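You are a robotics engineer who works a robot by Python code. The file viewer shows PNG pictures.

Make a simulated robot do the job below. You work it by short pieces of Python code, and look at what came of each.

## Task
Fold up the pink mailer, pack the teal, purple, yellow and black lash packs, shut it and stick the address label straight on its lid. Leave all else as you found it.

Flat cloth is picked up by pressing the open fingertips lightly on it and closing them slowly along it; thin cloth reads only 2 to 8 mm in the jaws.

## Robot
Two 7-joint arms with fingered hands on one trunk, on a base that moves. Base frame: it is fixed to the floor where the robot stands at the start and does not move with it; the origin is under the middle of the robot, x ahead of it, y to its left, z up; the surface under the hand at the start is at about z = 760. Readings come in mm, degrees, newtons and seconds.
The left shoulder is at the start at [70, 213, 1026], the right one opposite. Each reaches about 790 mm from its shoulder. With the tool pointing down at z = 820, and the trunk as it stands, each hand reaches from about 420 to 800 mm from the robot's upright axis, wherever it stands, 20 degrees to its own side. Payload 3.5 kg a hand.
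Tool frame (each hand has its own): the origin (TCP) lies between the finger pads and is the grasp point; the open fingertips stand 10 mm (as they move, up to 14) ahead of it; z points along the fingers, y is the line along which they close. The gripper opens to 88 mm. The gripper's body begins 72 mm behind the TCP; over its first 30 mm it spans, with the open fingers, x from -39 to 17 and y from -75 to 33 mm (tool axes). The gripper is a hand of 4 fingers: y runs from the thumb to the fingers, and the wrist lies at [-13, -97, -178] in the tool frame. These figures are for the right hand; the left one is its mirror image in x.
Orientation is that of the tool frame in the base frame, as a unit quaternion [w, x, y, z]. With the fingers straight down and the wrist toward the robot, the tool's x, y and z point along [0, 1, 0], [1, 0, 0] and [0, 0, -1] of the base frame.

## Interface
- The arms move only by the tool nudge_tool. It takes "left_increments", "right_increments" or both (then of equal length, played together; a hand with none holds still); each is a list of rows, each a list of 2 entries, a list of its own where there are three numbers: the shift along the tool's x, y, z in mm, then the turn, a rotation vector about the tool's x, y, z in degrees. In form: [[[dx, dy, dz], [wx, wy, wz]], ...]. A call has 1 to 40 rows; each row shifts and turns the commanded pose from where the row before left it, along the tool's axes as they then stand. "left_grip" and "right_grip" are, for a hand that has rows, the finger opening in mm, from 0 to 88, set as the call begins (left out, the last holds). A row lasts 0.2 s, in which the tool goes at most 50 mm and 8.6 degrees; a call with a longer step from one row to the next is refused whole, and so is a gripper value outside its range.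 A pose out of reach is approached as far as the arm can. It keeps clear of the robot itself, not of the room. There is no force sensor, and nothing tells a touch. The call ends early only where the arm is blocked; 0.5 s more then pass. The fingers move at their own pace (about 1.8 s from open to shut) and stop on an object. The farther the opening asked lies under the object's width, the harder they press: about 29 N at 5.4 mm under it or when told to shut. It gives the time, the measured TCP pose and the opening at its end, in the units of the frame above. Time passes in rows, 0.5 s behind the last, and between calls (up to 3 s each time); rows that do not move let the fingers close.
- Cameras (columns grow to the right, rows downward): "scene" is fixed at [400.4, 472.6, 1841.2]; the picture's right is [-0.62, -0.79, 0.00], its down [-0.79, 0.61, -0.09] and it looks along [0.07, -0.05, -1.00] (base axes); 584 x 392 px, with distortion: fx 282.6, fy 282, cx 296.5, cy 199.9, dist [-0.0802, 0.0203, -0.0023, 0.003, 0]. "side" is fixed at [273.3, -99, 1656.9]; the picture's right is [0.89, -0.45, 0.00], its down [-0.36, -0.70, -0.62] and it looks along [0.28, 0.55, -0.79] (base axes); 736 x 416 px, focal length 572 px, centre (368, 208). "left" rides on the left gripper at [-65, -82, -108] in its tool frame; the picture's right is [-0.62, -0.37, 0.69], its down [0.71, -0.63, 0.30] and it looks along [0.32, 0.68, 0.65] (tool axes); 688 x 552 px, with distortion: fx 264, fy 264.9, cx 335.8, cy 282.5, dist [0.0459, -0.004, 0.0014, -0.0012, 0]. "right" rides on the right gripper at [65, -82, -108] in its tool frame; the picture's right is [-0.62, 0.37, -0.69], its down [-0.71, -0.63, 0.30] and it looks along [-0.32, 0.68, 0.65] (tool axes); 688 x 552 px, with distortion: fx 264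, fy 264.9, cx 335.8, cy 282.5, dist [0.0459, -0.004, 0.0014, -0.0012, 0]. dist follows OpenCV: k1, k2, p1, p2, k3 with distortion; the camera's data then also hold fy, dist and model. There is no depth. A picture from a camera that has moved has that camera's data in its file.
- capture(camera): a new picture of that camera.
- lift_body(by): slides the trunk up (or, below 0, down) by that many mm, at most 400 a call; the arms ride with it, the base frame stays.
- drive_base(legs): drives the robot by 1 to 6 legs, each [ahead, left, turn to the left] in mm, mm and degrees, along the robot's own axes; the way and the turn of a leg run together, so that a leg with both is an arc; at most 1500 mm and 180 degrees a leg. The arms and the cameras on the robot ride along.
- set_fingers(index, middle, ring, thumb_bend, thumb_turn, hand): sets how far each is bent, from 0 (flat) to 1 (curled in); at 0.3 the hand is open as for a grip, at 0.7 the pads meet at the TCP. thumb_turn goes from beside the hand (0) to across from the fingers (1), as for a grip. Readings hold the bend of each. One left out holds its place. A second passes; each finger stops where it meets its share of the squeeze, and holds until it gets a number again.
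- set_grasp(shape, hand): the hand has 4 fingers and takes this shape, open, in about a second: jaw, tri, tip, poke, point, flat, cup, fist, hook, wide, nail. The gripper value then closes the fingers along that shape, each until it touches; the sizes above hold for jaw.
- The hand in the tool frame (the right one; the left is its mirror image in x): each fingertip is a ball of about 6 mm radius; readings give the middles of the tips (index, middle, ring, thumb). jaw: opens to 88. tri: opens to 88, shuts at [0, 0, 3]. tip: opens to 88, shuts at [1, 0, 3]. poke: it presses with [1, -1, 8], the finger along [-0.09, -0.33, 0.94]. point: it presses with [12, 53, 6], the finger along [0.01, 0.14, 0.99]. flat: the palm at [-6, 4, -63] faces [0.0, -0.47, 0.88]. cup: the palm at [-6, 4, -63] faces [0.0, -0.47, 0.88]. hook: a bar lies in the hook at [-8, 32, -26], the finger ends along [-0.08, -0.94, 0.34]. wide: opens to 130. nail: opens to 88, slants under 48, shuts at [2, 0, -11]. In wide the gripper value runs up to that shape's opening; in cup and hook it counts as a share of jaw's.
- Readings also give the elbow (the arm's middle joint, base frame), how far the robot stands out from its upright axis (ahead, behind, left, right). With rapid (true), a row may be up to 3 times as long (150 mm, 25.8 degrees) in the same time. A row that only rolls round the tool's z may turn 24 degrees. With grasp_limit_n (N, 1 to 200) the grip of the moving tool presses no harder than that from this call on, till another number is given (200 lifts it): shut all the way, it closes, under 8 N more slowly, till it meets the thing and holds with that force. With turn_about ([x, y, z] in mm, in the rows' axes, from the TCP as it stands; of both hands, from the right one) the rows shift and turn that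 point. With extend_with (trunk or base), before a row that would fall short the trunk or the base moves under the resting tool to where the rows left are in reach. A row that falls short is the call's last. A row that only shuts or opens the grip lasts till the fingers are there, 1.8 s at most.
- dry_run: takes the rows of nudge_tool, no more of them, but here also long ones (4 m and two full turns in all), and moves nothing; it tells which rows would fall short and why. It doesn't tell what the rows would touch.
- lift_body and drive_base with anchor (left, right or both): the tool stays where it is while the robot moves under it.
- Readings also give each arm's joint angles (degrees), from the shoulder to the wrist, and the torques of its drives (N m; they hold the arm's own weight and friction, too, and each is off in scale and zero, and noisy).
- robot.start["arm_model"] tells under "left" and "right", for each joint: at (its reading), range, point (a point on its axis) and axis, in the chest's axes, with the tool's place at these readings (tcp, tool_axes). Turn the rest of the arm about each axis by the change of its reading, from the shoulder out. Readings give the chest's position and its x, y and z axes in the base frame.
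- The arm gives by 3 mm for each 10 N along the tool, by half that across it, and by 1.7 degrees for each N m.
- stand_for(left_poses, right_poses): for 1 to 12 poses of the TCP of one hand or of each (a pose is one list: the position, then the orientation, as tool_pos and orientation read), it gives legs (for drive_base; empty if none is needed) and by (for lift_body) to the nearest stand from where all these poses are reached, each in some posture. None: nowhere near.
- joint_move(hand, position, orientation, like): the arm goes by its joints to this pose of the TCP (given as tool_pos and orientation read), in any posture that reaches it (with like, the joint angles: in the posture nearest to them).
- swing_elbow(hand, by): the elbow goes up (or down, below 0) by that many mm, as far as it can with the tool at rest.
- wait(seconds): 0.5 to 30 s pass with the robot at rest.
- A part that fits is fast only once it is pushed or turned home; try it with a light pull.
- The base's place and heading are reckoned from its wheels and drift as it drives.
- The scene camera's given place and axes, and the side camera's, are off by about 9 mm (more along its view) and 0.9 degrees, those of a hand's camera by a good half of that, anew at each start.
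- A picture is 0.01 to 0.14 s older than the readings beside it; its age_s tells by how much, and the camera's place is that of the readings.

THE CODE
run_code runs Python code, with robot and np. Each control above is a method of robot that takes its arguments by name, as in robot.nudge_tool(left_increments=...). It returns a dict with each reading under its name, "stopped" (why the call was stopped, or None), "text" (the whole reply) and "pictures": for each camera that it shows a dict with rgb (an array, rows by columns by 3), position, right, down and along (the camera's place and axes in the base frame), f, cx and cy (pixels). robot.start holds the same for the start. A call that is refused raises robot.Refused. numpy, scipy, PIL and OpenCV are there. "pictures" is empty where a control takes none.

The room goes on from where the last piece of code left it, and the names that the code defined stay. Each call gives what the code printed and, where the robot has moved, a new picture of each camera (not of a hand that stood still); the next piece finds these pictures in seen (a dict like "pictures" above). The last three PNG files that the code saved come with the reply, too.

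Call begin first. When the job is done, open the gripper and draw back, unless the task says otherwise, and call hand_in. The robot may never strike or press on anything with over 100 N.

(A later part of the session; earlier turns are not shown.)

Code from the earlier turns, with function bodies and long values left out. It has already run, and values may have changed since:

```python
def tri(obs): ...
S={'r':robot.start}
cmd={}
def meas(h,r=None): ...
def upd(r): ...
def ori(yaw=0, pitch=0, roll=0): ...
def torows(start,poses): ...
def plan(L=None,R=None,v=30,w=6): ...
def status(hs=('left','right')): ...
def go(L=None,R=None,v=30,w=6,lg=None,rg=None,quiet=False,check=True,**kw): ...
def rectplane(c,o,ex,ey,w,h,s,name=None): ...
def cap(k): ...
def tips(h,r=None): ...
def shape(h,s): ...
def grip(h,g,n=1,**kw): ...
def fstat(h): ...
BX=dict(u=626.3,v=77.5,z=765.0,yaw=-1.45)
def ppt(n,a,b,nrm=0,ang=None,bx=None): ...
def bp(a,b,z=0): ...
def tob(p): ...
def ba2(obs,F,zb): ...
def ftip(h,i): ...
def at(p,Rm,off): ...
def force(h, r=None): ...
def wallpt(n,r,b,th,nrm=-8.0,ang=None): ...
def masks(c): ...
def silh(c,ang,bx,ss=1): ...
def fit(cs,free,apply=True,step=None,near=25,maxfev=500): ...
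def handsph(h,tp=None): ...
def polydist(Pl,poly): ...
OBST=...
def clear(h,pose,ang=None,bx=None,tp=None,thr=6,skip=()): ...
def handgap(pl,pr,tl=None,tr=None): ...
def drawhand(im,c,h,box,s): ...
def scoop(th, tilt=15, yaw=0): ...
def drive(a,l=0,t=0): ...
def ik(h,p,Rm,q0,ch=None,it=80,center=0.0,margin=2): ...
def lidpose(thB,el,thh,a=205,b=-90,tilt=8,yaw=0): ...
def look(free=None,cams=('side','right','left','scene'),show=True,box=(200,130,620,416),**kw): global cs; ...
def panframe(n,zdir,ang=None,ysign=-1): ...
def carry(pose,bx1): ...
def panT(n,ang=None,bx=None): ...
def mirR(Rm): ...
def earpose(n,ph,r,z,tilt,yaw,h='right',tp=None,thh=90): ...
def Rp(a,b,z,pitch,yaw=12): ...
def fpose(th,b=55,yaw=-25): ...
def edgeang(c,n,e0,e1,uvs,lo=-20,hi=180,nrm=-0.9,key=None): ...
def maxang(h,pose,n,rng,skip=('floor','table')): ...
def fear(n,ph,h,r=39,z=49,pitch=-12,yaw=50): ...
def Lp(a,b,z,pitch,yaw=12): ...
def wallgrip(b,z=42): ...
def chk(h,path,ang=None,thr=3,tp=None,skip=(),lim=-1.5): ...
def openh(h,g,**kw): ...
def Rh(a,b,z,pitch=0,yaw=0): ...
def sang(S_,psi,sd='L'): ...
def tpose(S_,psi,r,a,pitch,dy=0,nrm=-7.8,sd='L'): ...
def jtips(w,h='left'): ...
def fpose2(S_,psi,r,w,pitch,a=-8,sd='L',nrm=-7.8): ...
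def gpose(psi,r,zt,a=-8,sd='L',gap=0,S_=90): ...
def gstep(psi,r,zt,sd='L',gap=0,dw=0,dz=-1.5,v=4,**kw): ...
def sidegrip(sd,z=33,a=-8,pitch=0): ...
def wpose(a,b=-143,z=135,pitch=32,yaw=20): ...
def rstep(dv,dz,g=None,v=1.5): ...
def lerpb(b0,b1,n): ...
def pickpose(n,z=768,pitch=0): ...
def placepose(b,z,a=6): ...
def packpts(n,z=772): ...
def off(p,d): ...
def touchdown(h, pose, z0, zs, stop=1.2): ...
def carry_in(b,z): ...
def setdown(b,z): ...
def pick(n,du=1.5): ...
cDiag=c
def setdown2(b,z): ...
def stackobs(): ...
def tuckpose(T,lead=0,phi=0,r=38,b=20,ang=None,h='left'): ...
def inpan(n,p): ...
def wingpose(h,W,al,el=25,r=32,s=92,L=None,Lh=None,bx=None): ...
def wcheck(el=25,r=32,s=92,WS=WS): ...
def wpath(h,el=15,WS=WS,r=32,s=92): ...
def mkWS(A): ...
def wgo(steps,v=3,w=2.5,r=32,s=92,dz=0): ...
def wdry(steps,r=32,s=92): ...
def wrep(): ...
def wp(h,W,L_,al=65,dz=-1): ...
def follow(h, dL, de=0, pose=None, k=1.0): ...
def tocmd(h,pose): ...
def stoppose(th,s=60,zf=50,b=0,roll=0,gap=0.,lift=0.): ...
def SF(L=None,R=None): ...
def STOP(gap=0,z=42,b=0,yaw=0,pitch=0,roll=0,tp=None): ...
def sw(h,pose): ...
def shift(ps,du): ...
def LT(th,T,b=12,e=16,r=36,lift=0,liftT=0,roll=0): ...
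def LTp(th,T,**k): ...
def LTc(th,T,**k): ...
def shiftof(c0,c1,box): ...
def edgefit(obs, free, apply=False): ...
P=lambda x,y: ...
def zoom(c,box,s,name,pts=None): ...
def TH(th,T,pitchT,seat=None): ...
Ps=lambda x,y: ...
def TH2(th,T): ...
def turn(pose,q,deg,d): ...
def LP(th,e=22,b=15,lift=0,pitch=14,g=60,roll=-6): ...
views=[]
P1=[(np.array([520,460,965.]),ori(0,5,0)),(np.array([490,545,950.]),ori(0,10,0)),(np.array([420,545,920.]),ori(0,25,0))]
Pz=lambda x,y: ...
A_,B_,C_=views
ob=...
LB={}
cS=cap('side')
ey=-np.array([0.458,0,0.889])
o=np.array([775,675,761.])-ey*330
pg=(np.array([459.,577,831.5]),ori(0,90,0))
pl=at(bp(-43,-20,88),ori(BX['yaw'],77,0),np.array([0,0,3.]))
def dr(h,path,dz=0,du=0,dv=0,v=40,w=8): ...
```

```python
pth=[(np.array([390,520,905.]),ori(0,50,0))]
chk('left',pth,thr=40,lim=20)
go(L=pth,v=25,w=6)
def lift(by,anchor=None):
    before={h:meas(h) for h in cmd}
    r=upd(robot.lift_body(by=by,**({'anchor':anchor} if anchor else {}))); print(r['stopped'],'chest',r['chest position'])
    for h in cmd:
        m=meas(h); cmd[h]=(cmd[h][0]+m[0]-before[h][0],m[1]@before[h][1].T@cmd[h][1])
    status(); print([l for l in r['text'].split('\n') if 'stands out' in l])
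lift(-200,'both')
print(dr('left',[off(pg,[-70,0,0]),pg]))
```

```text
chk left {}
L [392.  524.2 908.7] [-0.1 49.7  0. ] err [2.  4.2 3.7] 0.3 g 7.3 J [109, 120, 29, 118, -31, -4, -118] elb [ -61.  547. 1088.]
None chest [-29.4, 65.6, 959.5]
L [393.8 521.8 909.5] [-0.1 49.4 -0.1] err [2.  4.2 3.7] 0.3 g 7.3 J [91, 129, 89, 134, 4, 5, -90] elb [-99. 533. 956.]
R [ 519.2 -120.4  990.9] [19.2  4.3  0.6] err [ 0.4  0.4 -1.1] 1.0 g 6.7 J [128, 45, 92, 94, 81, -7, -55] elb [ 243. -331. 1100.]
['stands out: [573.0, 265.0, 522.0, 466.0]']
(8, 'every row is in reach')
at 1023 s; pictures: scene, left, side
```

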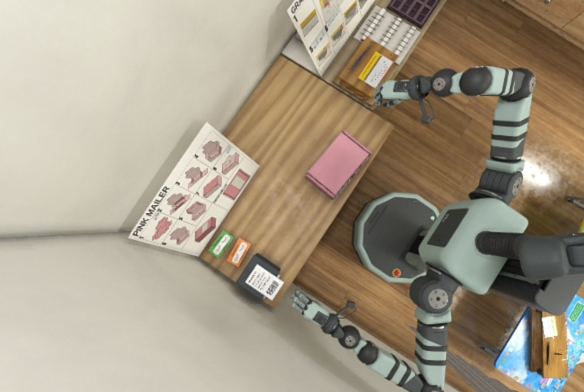

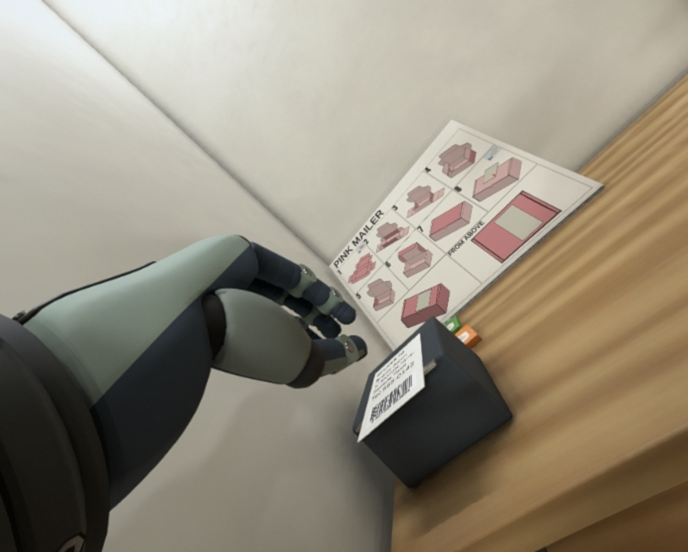

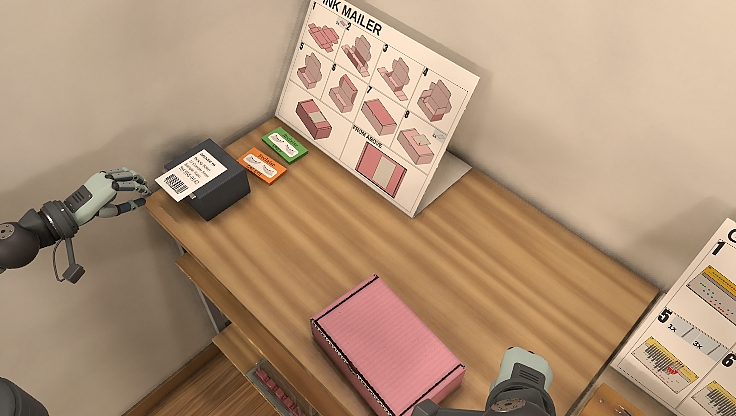

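```python
openh('left',50)
shape('left','tri'); fstat('left')
for g in (30,3):
    grip('left',g); upd(robot.wait(seconds=.6)); fstat('left')
TRI3=np.array(S['r']['left_fingertips'])
grip('left',34); upd(robot.wait(seconds=.6)); fstat('left')
pth=[(np.array([395,560,860.]),ori(0,72,0)),off(pg,[-45,0,0])]
chk('left',pth,thr=30,lim=10)
go(L=pth,v=15,w=5)
EL=meas('left')[0]-cmd['left'][0]
go(L=[off(pg,np.array([-45,0,0])-EL)],v=3)
cl=cap('left'); cS=cap('side')
zoom(cl,(200,150,620,500),3,'a.png',pts=[LB[k] for k in('FR','FL','NR','NL','bar')]+list(tips('left')))
print([l for l in S['r']['text'].split('\n') if 'stands out' in l])
```

```text
left tri 79.3 [0.32, 0.31, 0.93, 0.35, 0.98] [[-6.1, 49.0, 1.9], [6.8, 49.2, 2.4], [20.6, -6.4, -43.9], [0.3, -49.9, 1.0]]
left tri 29.3 [0.56, 0.57, 0.95, 0.57, 1.0] [[-6.7, 21.2, 2.6], [6.7, 21.3, 2.6], [21.2, -5.8, -46.2], [-0.1, -22.8, 2.6]]
left tri 1.4 [0.69, 0.69, 0.95, 0.7, 1.0] [[-7.4, 6.8, 3.0], [6.9, 7.0, 2.7], [20.5, -5.7, -46.6], [-0.1, -7.2, 3.2]]
left tri 32.5 [0.55, 0.55, 0.95, 0.56, 1.0] [[-6.8, 22.6, 3.2], [7.1, 22.4, 3.3], [20.7, -6.8, -46.2], [1.3, -23.8, 3.8]]
chk left {}
L [416.6 581.9 835.2] [ 126.2   89.8 -126.1] err [2.6 4.9 3.7] 0.2 g 32.9 J [144, 129, 16, 98, -49, -32, -110] elb [-21. 517. 800.]
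L [412.6 575.9 831. ] [ 99.5  89.8 -99.7] err [1.3 3.8 3.2] 0.2 g 32.9 J [143, 129, 16, 99, -50, -32, -111] elb [-26. 518. 799.]
['stands out: [573.0, 265.0, 565.0, 467.0]']
at 1035 s; pictures: scene, left, side, a.png
```

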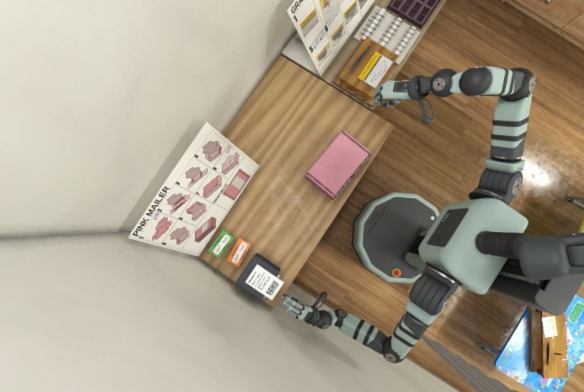

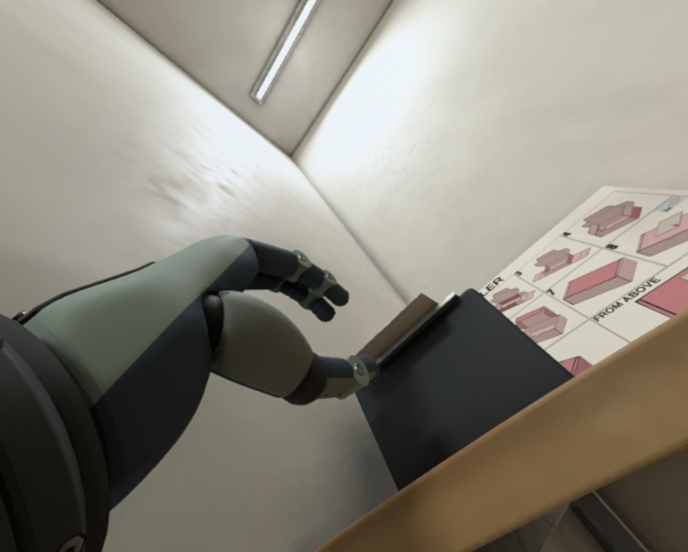

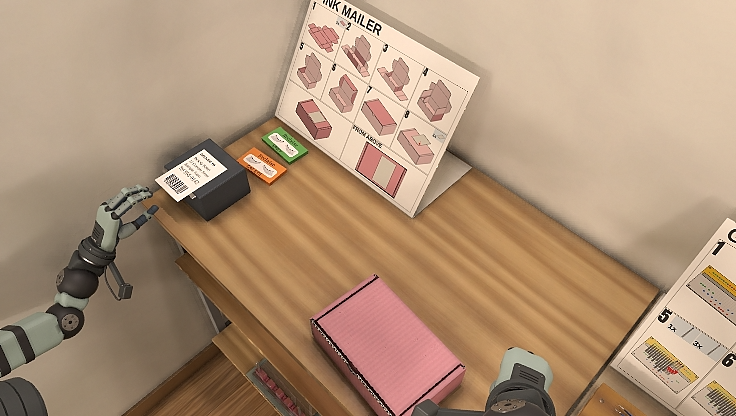

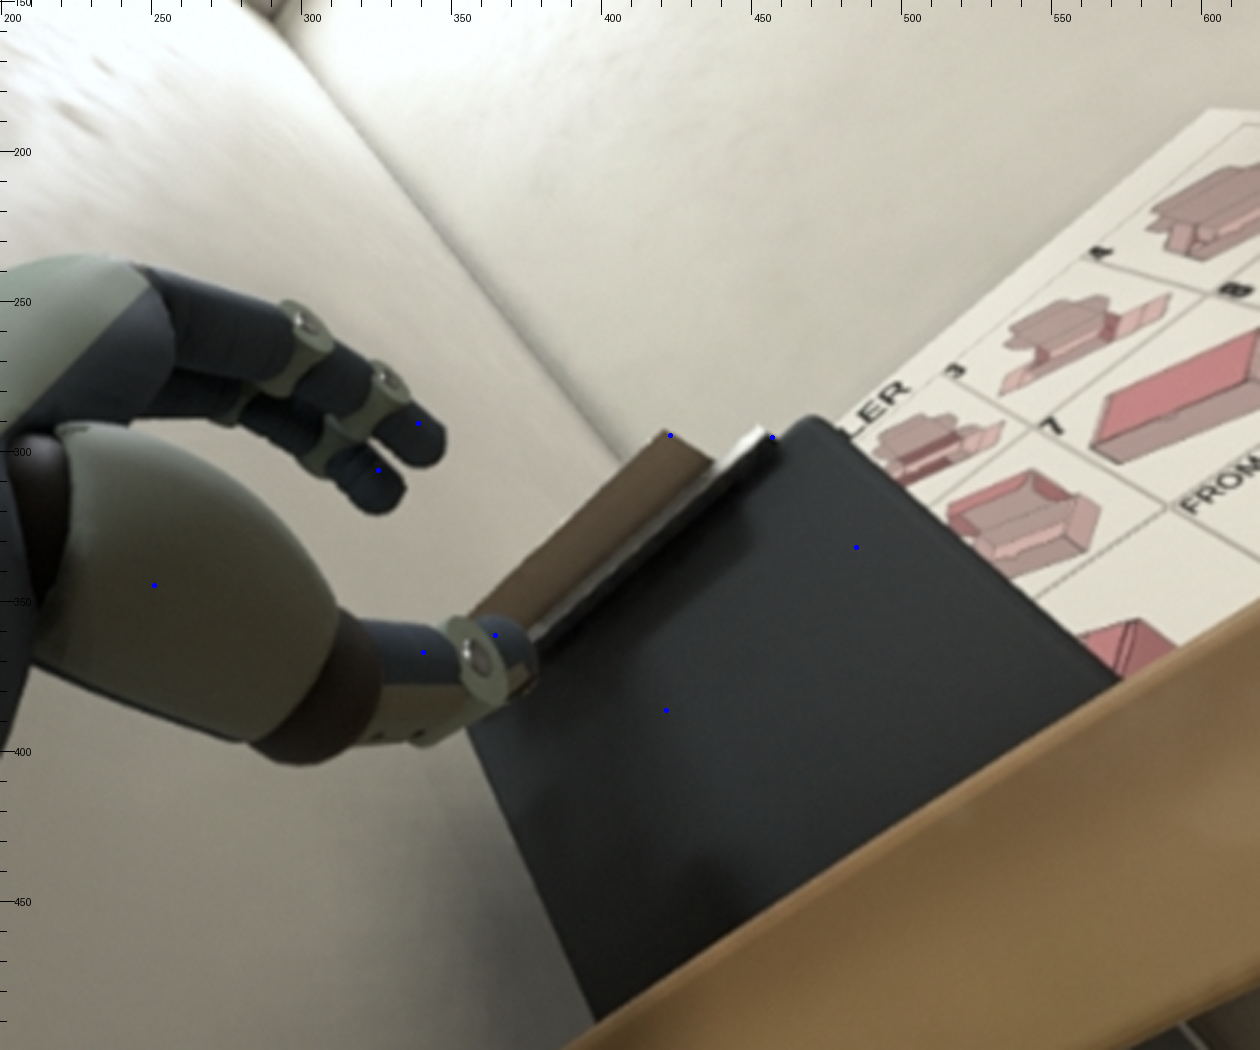

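```python
EL=meas('left')[0]-cmd['left'][0]
go(L=[off(pg,np.array([-1,0,1.0])-EL)],v=5)
grip('left',14); upd(robot.wait(seconds=.6)); fstat('left')
cl=cap('left'); cS=cap('side'); cT=cap('scene')
zoom(cl,(280,230,480,400),6,'a.png',pts=[LB[k] for k in('NR','NL','bar')]+list(tips('left')))
zoom(cS,(115,115,255,235),9,'b.png',pts=[LB[k] for k in('FR','FL','NR','NL')]+list(tips('left')))
print(tips('left').round(1))
```

```text
L [458.6 577.6 831.2] [ 99.5  89.8 -99.7] err [1.9 4.4 1.9] 0.2 g 32.9 J [156, 128, 9, 93, -45, -31, -113] elb [ 15. 519. 785.]
left tri 12.9 [0.63, 0.64, 0.95, 0.64, 1.0] [[-7.2, 12.6, 3.4], [7.1, 12.9, 2.9], [20.7, -6.9, -46.9], [0.2, -13.7, 2.4]]
[[461.7 570.4 843.6]
 [461.2 584.7 843.9]
 [411.4 598.3 824. ]
 [460.7 577.8 817.3]]
at 1039 s; pictures: scene, left, side, a.png, b.png
```

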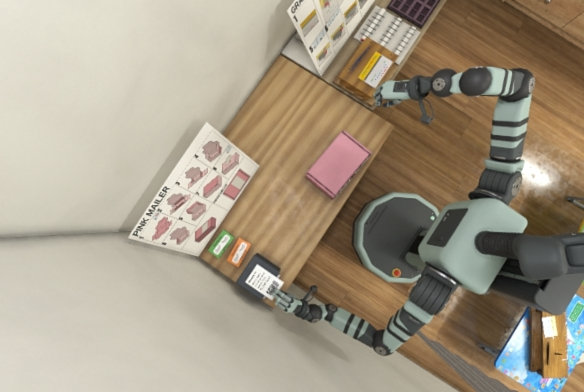

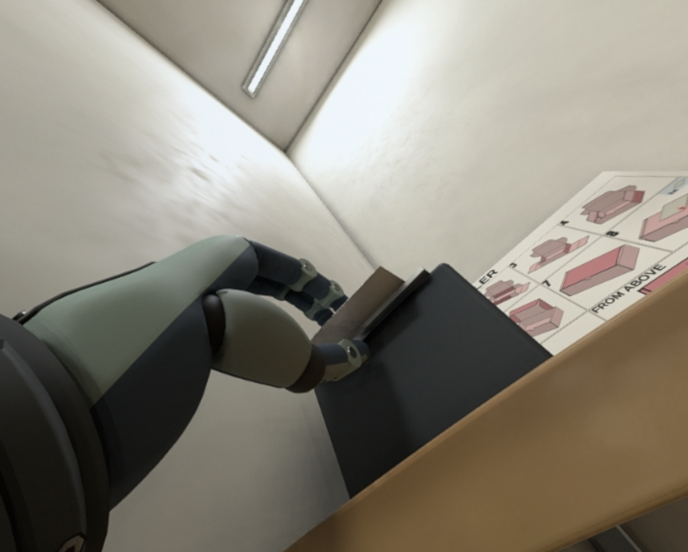

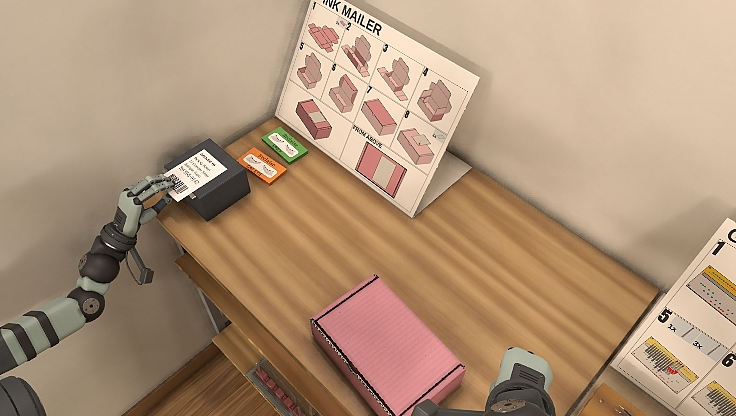

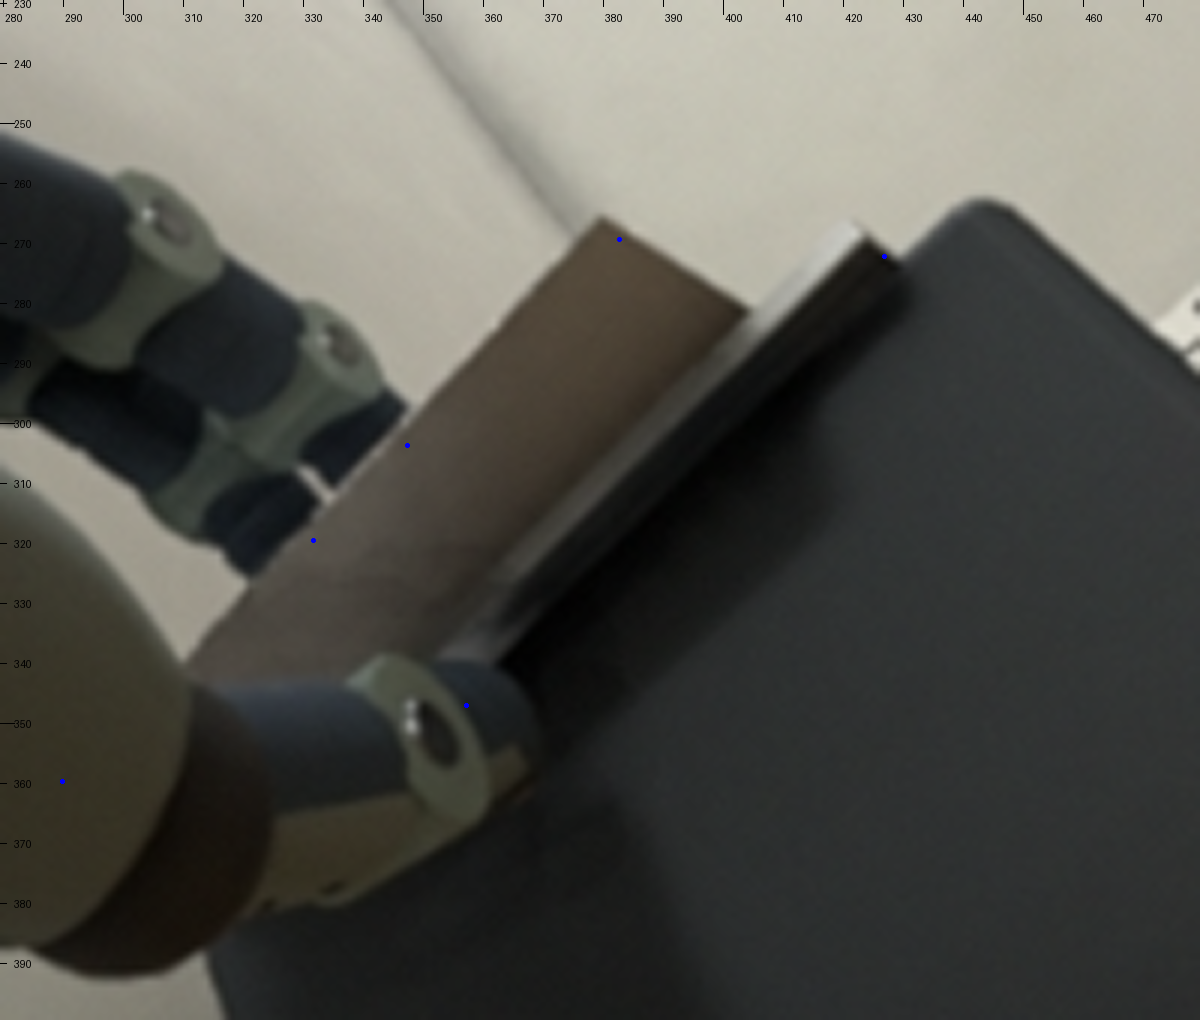

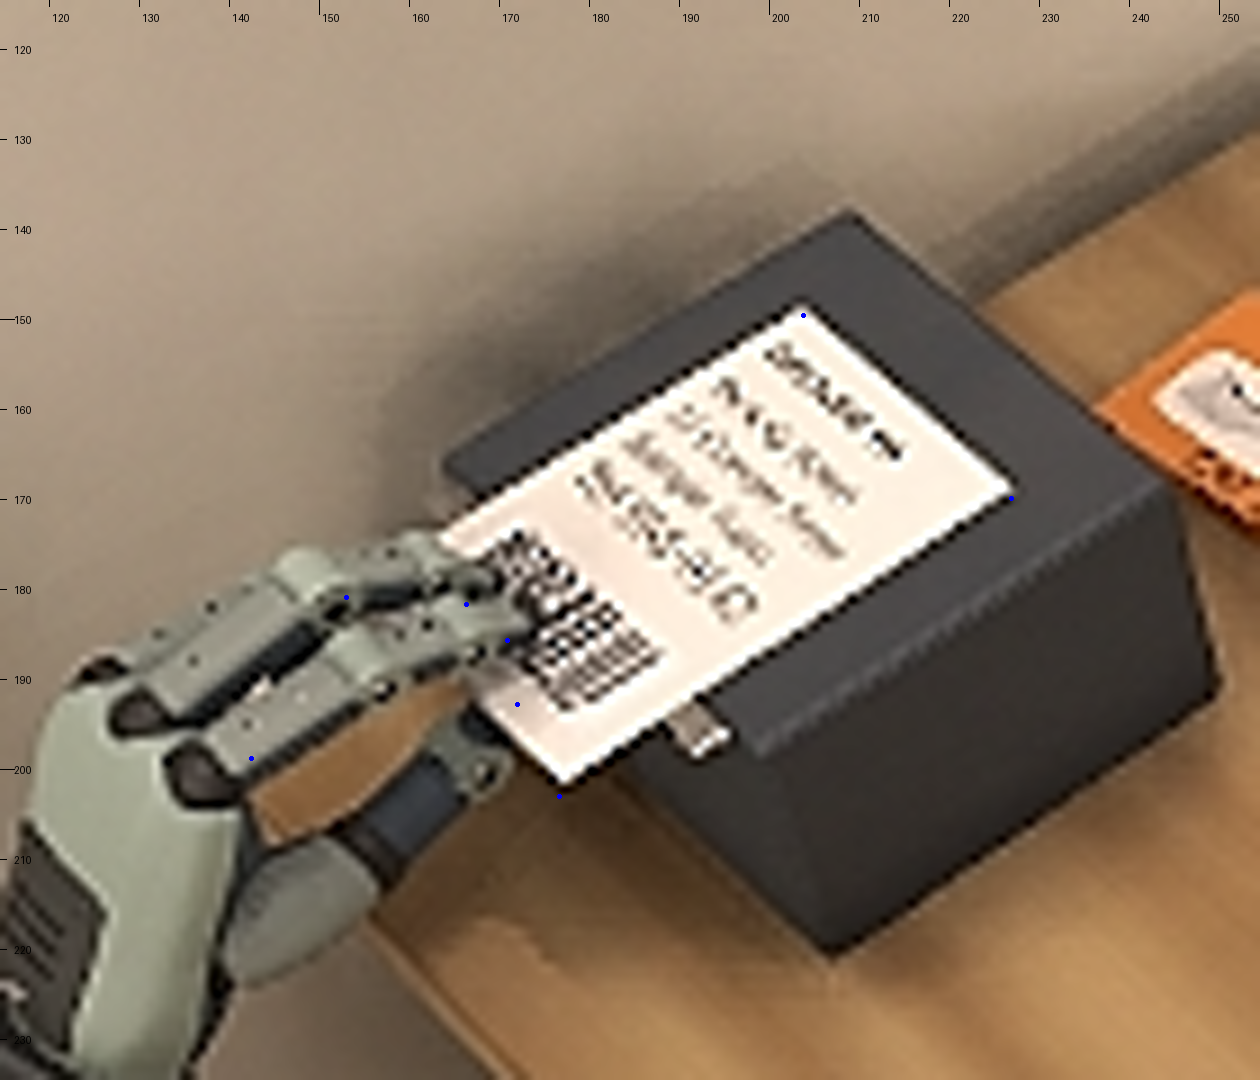

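```python
go(L=[off(cmd['left'],[0,0,3.2])],v=2)
grip('left',0,1,grasp_limit_n=8); upd(robot.wait(seconds=1.5)); fstat('left'); status(['left'])
cl=cap('left'); cS=cap('side'); cT=cap('scene')
zoom(cl,(280,230,480,400),6,'a.png',pts=[LB[k] for k in('NR','NL','bar')]+list(tips('left')))
zoom(cS,(115,115,255,235),9,'b.png',pts=[LB[k] for k in('FR','FL','NR','NL')]+list(tips('left')))
print(tips('left').round(1))
```

```text
L [458.7 578.6 834.6] [ 126.2   89.8 -126.1] err [2.  5.4 2.1] 0.2 g 12.9 J [155, 127, 10, 94, -45, -30, -112] elb [ 12. 518. 787.]
left tri 0.0 [0.69, 0.71, 1.0, 0.71, 1.0] [[-8.0, 4.3, 3.9], [7.6, 3.7, 2.9], [20.5, -3.8, -55.1], [0.3, -4.8, 1.6]]
L [459.2 578.2 836.4] [ 99.5  89.8 -99.7] err [2.5 5.  3.9] 0.2 g 0.0 J [155, 127, 10, 94, -45, -30, -112] elb [ 13. 524. 787.]
[[463.1 570.2 840.7]
 [462.2 585.9 840.1]
 [404.2 598.9 832.5]
 [460.8 578.5 831.6]]
at 1043 s; pictures: scene, left, side, a.png, b.png
```

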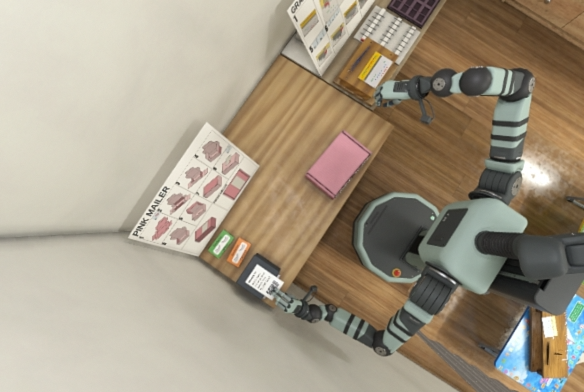

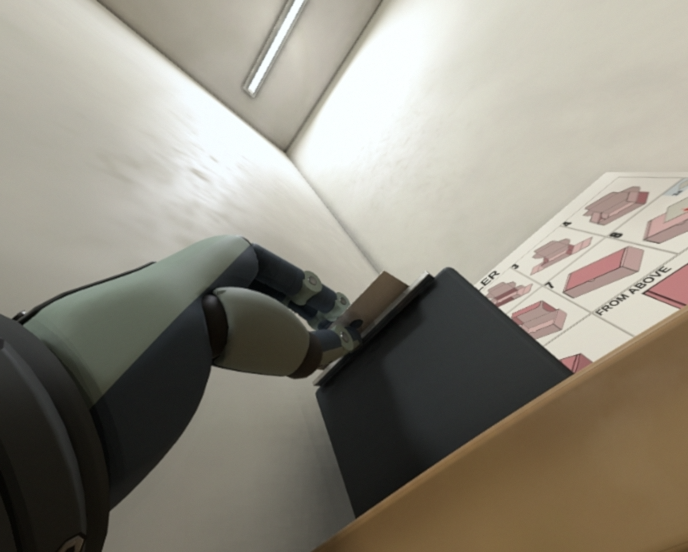

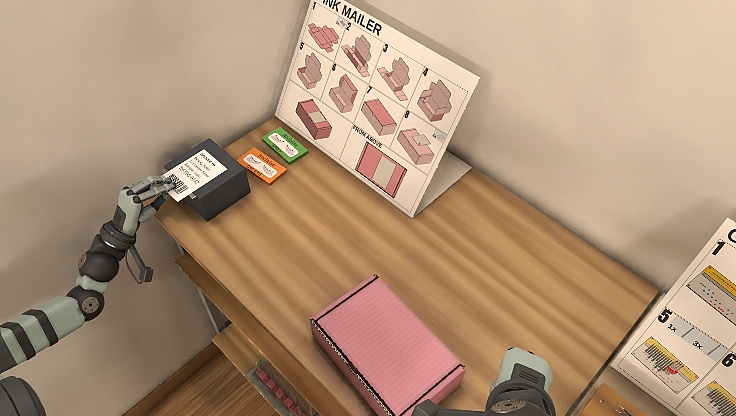

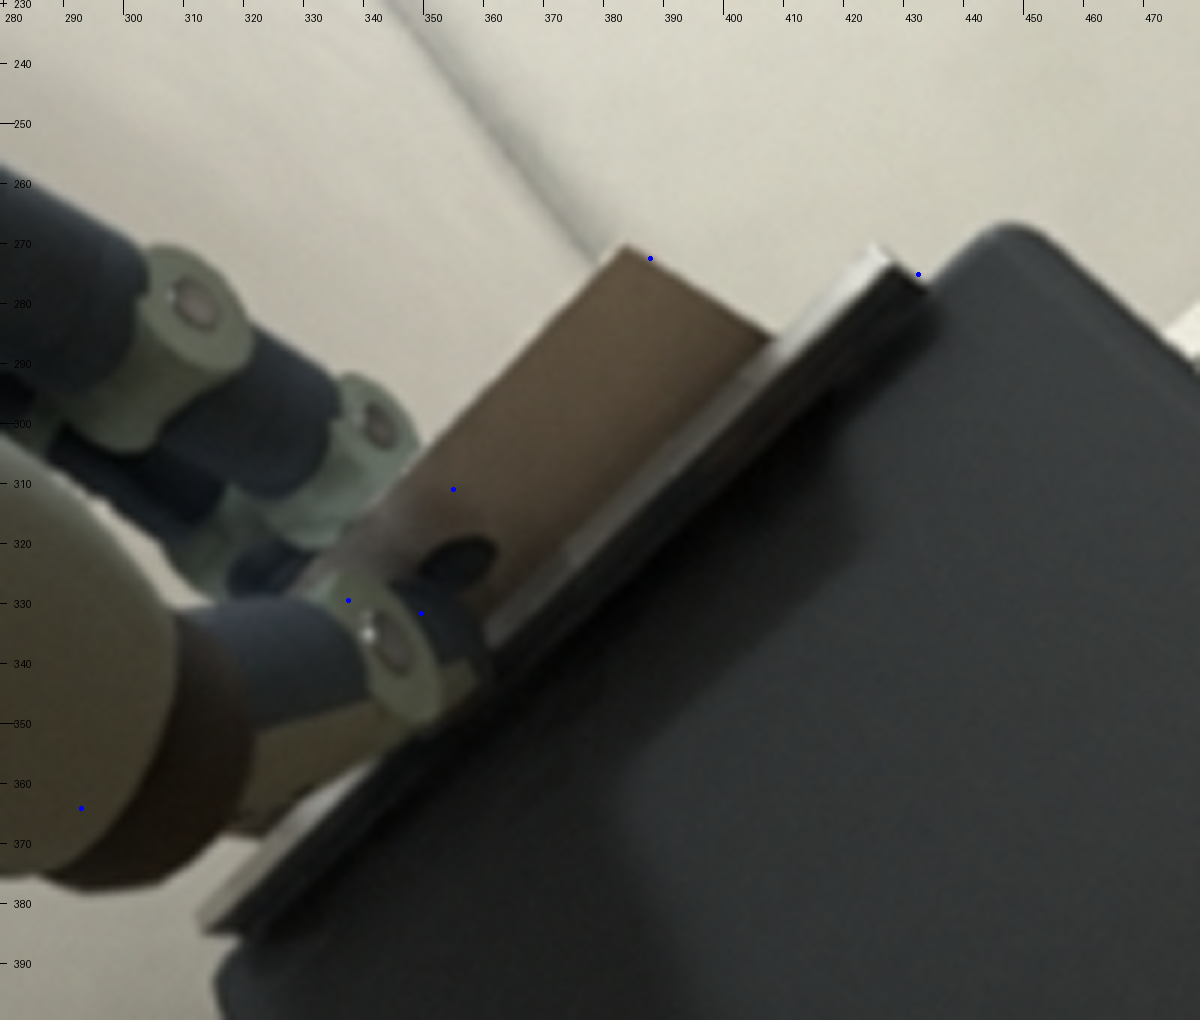

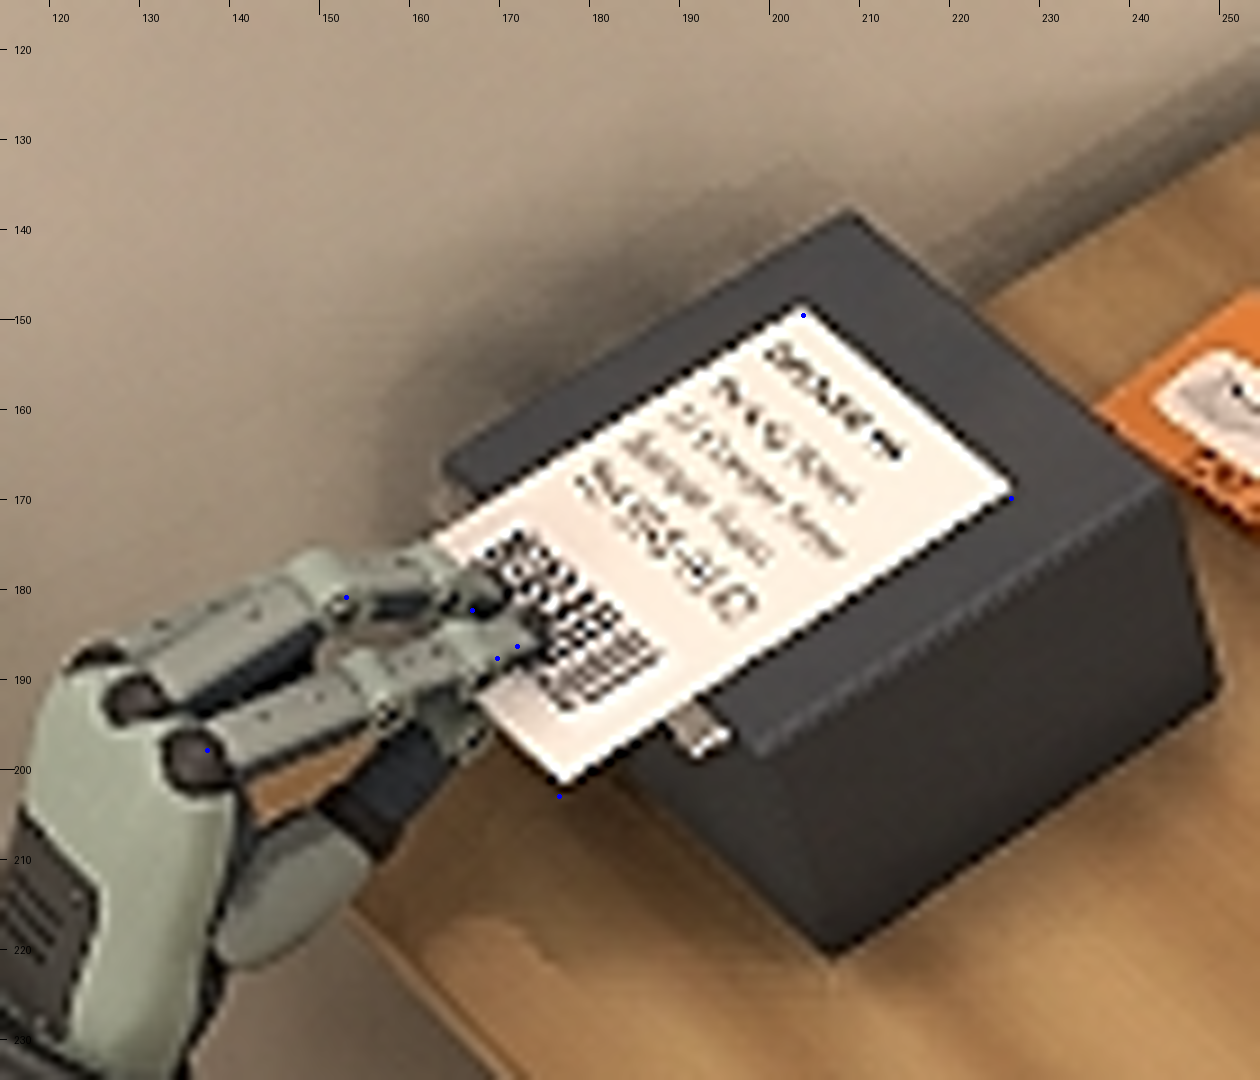

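```python
c0=cap('side')
go(L=[off(cmd['left'],[-15,0,2])],v=1.5); fstat('left')
cl=cap('left'); cS=cap('side')
print('printer shift',shiftof(c0,cS,(228,150,256,225)))
zoom(cl,(280,230,480,400),6,'a.png',pts=[LB[k] for k in('NR','NL','bar')]+list(tips('left')))
zoom(cS,(115,115,255,235),9,'b.png',pts=[LB[k] for k in('FR','FL','NR','NL')]+list(tips('left')))
```

```text
L [442.1 578.6 837.7] [ 126.2   89.8 -126.1] err [0.4 5.4 3.2] 0.2 g 0.0 J [150, 127, 13, 96, -47, -30, -112] elb [ -3. 523. 796.]
left tri 0.0 [0.7, 0.71, 1.0, 0.7, 1.0] [[-6.4, 2.7, 4.2], [7.9, 4.3, 2.8], [20.5, -3.8, -55.1], [0.3, -4.8, 1.6]]
printer shift [ 0.   -0.01]
at 1045 s; pictures: scene, left, side, a.png, b.png
```

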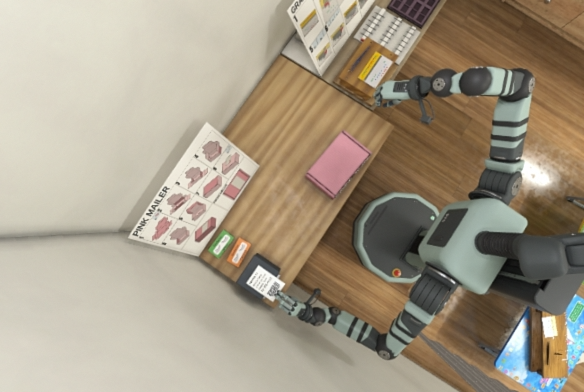

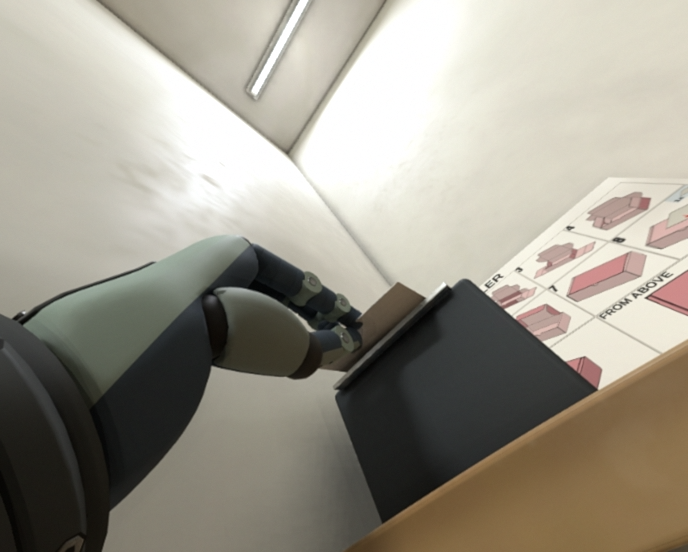

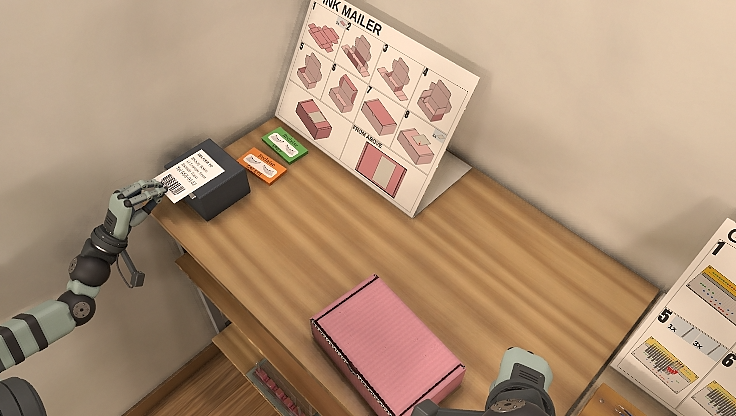

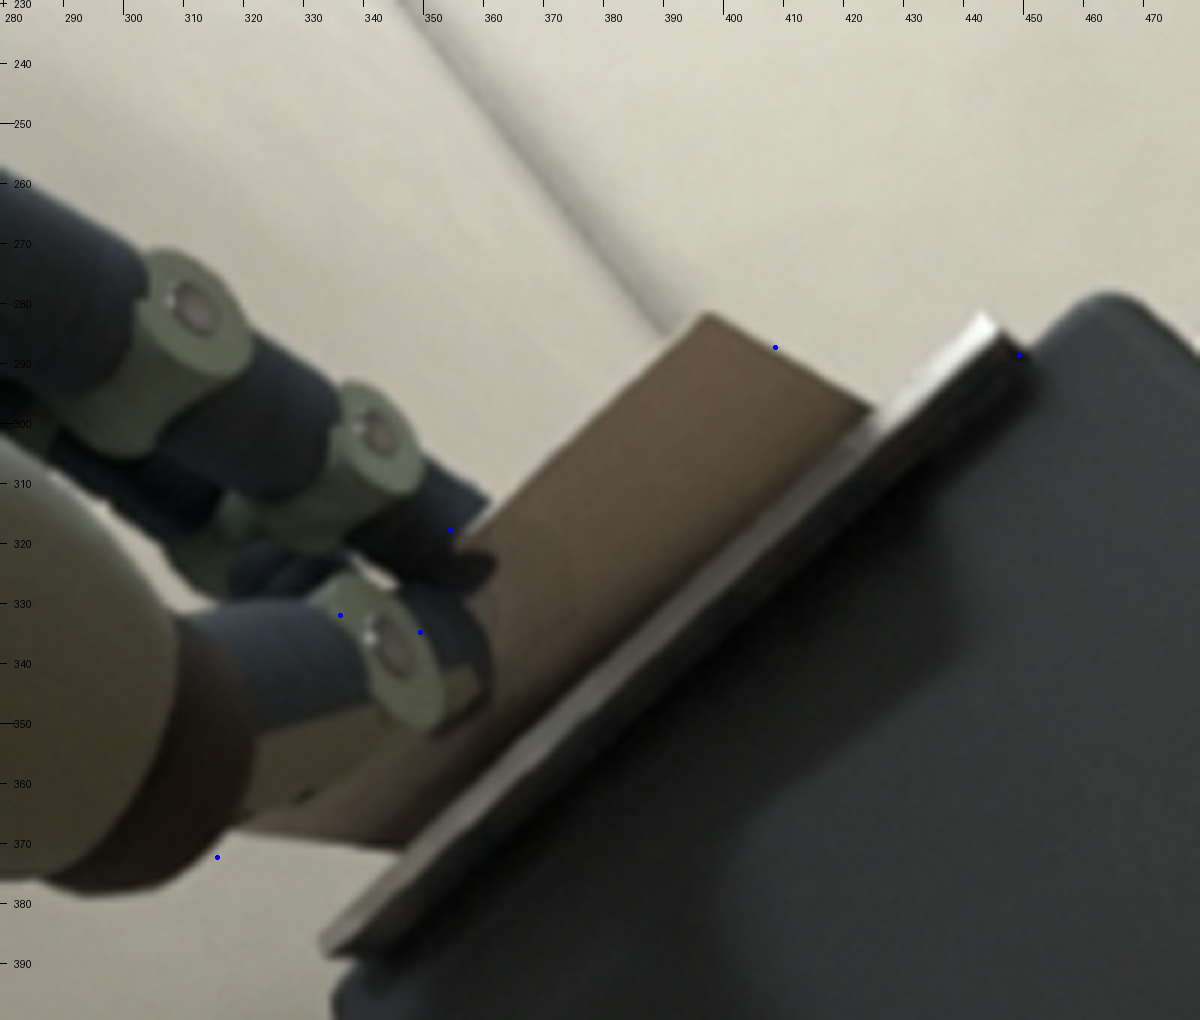

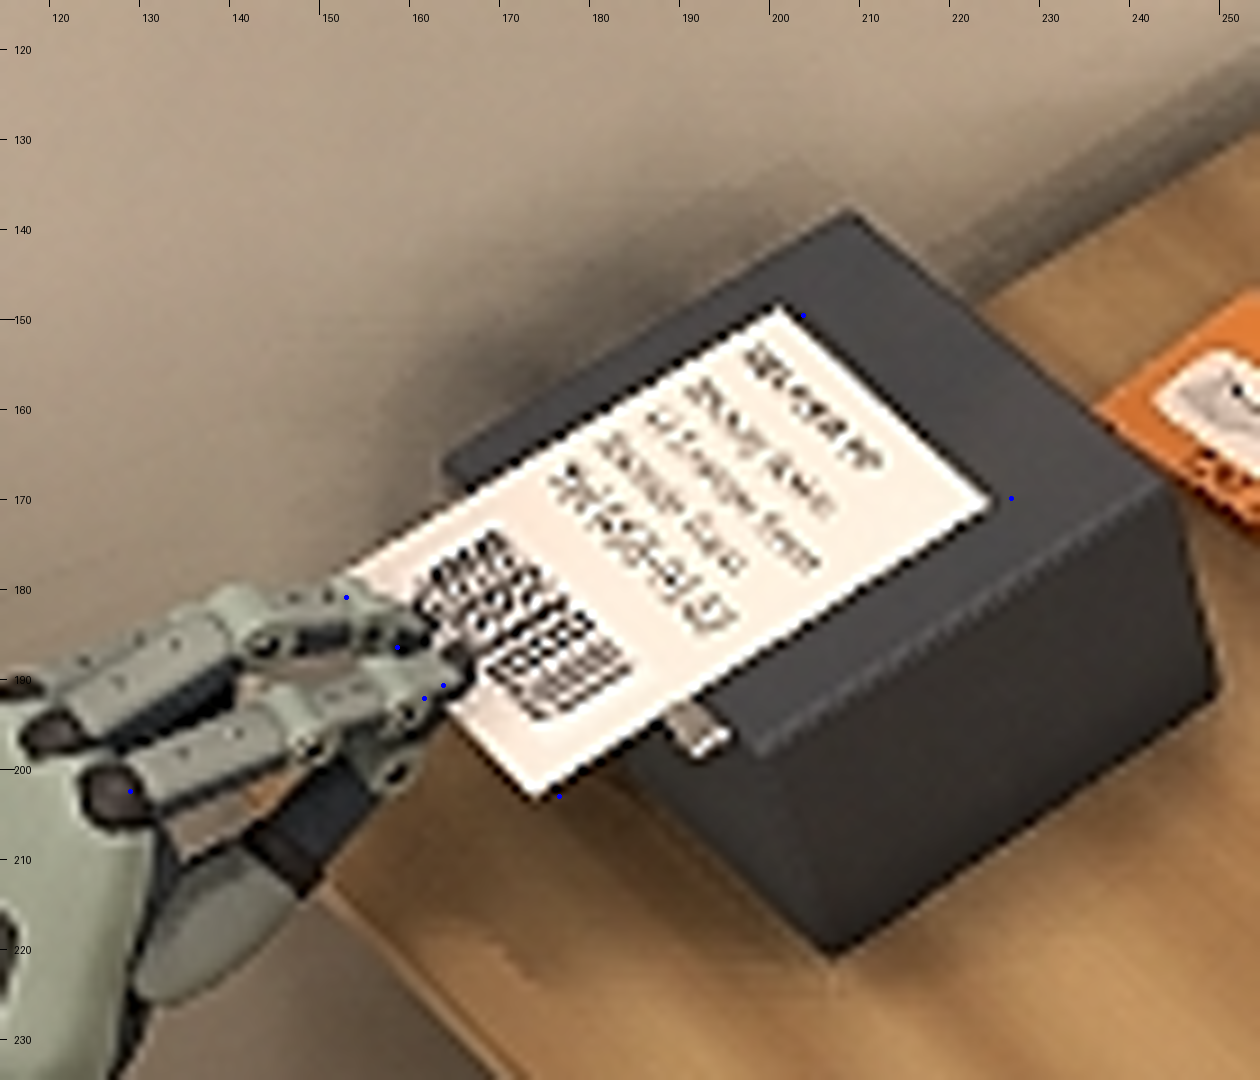

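```python
go(L=[off(cmd['left'],[0,0,-3])],v=1.5,quiet=True)
grip('left',16); upd(robot.wait(seconds=1.0)); fstat('left'); status(['left'])
cl=cap('left'); cS=cap('side')
zoom(cl,(280,230,480,400),6,'a.png',pts=[LB[k] for k in('NR','NL','bar')]+list(tips('left')))
zoom(cS,(115,115,255,235),9,'b.png',pts=[LB[k] for k in('FR','FL','NR','NL')]+list(tips('left')))
```

```text
left tri 17.2 [0.62, 0.63, 0.95, 0.61, 1.0] [[-7.6, 13.9, 3.3], [7.1, 13.2, 3.0], [21.0, -6.2, -47.5], [-0.5, -14.9, 2.1]]
L [444.2 578.3 834.3] [ 126.2   89.8 -126.1] err [2.4 5.1 2.8] 0.2 g 17.2 J [150, 128, 12, 96, -47, -30, -112] elb [  0. 523. 790.]
at 1048 s; pictures: scene, left, side, a.png, b.png
```

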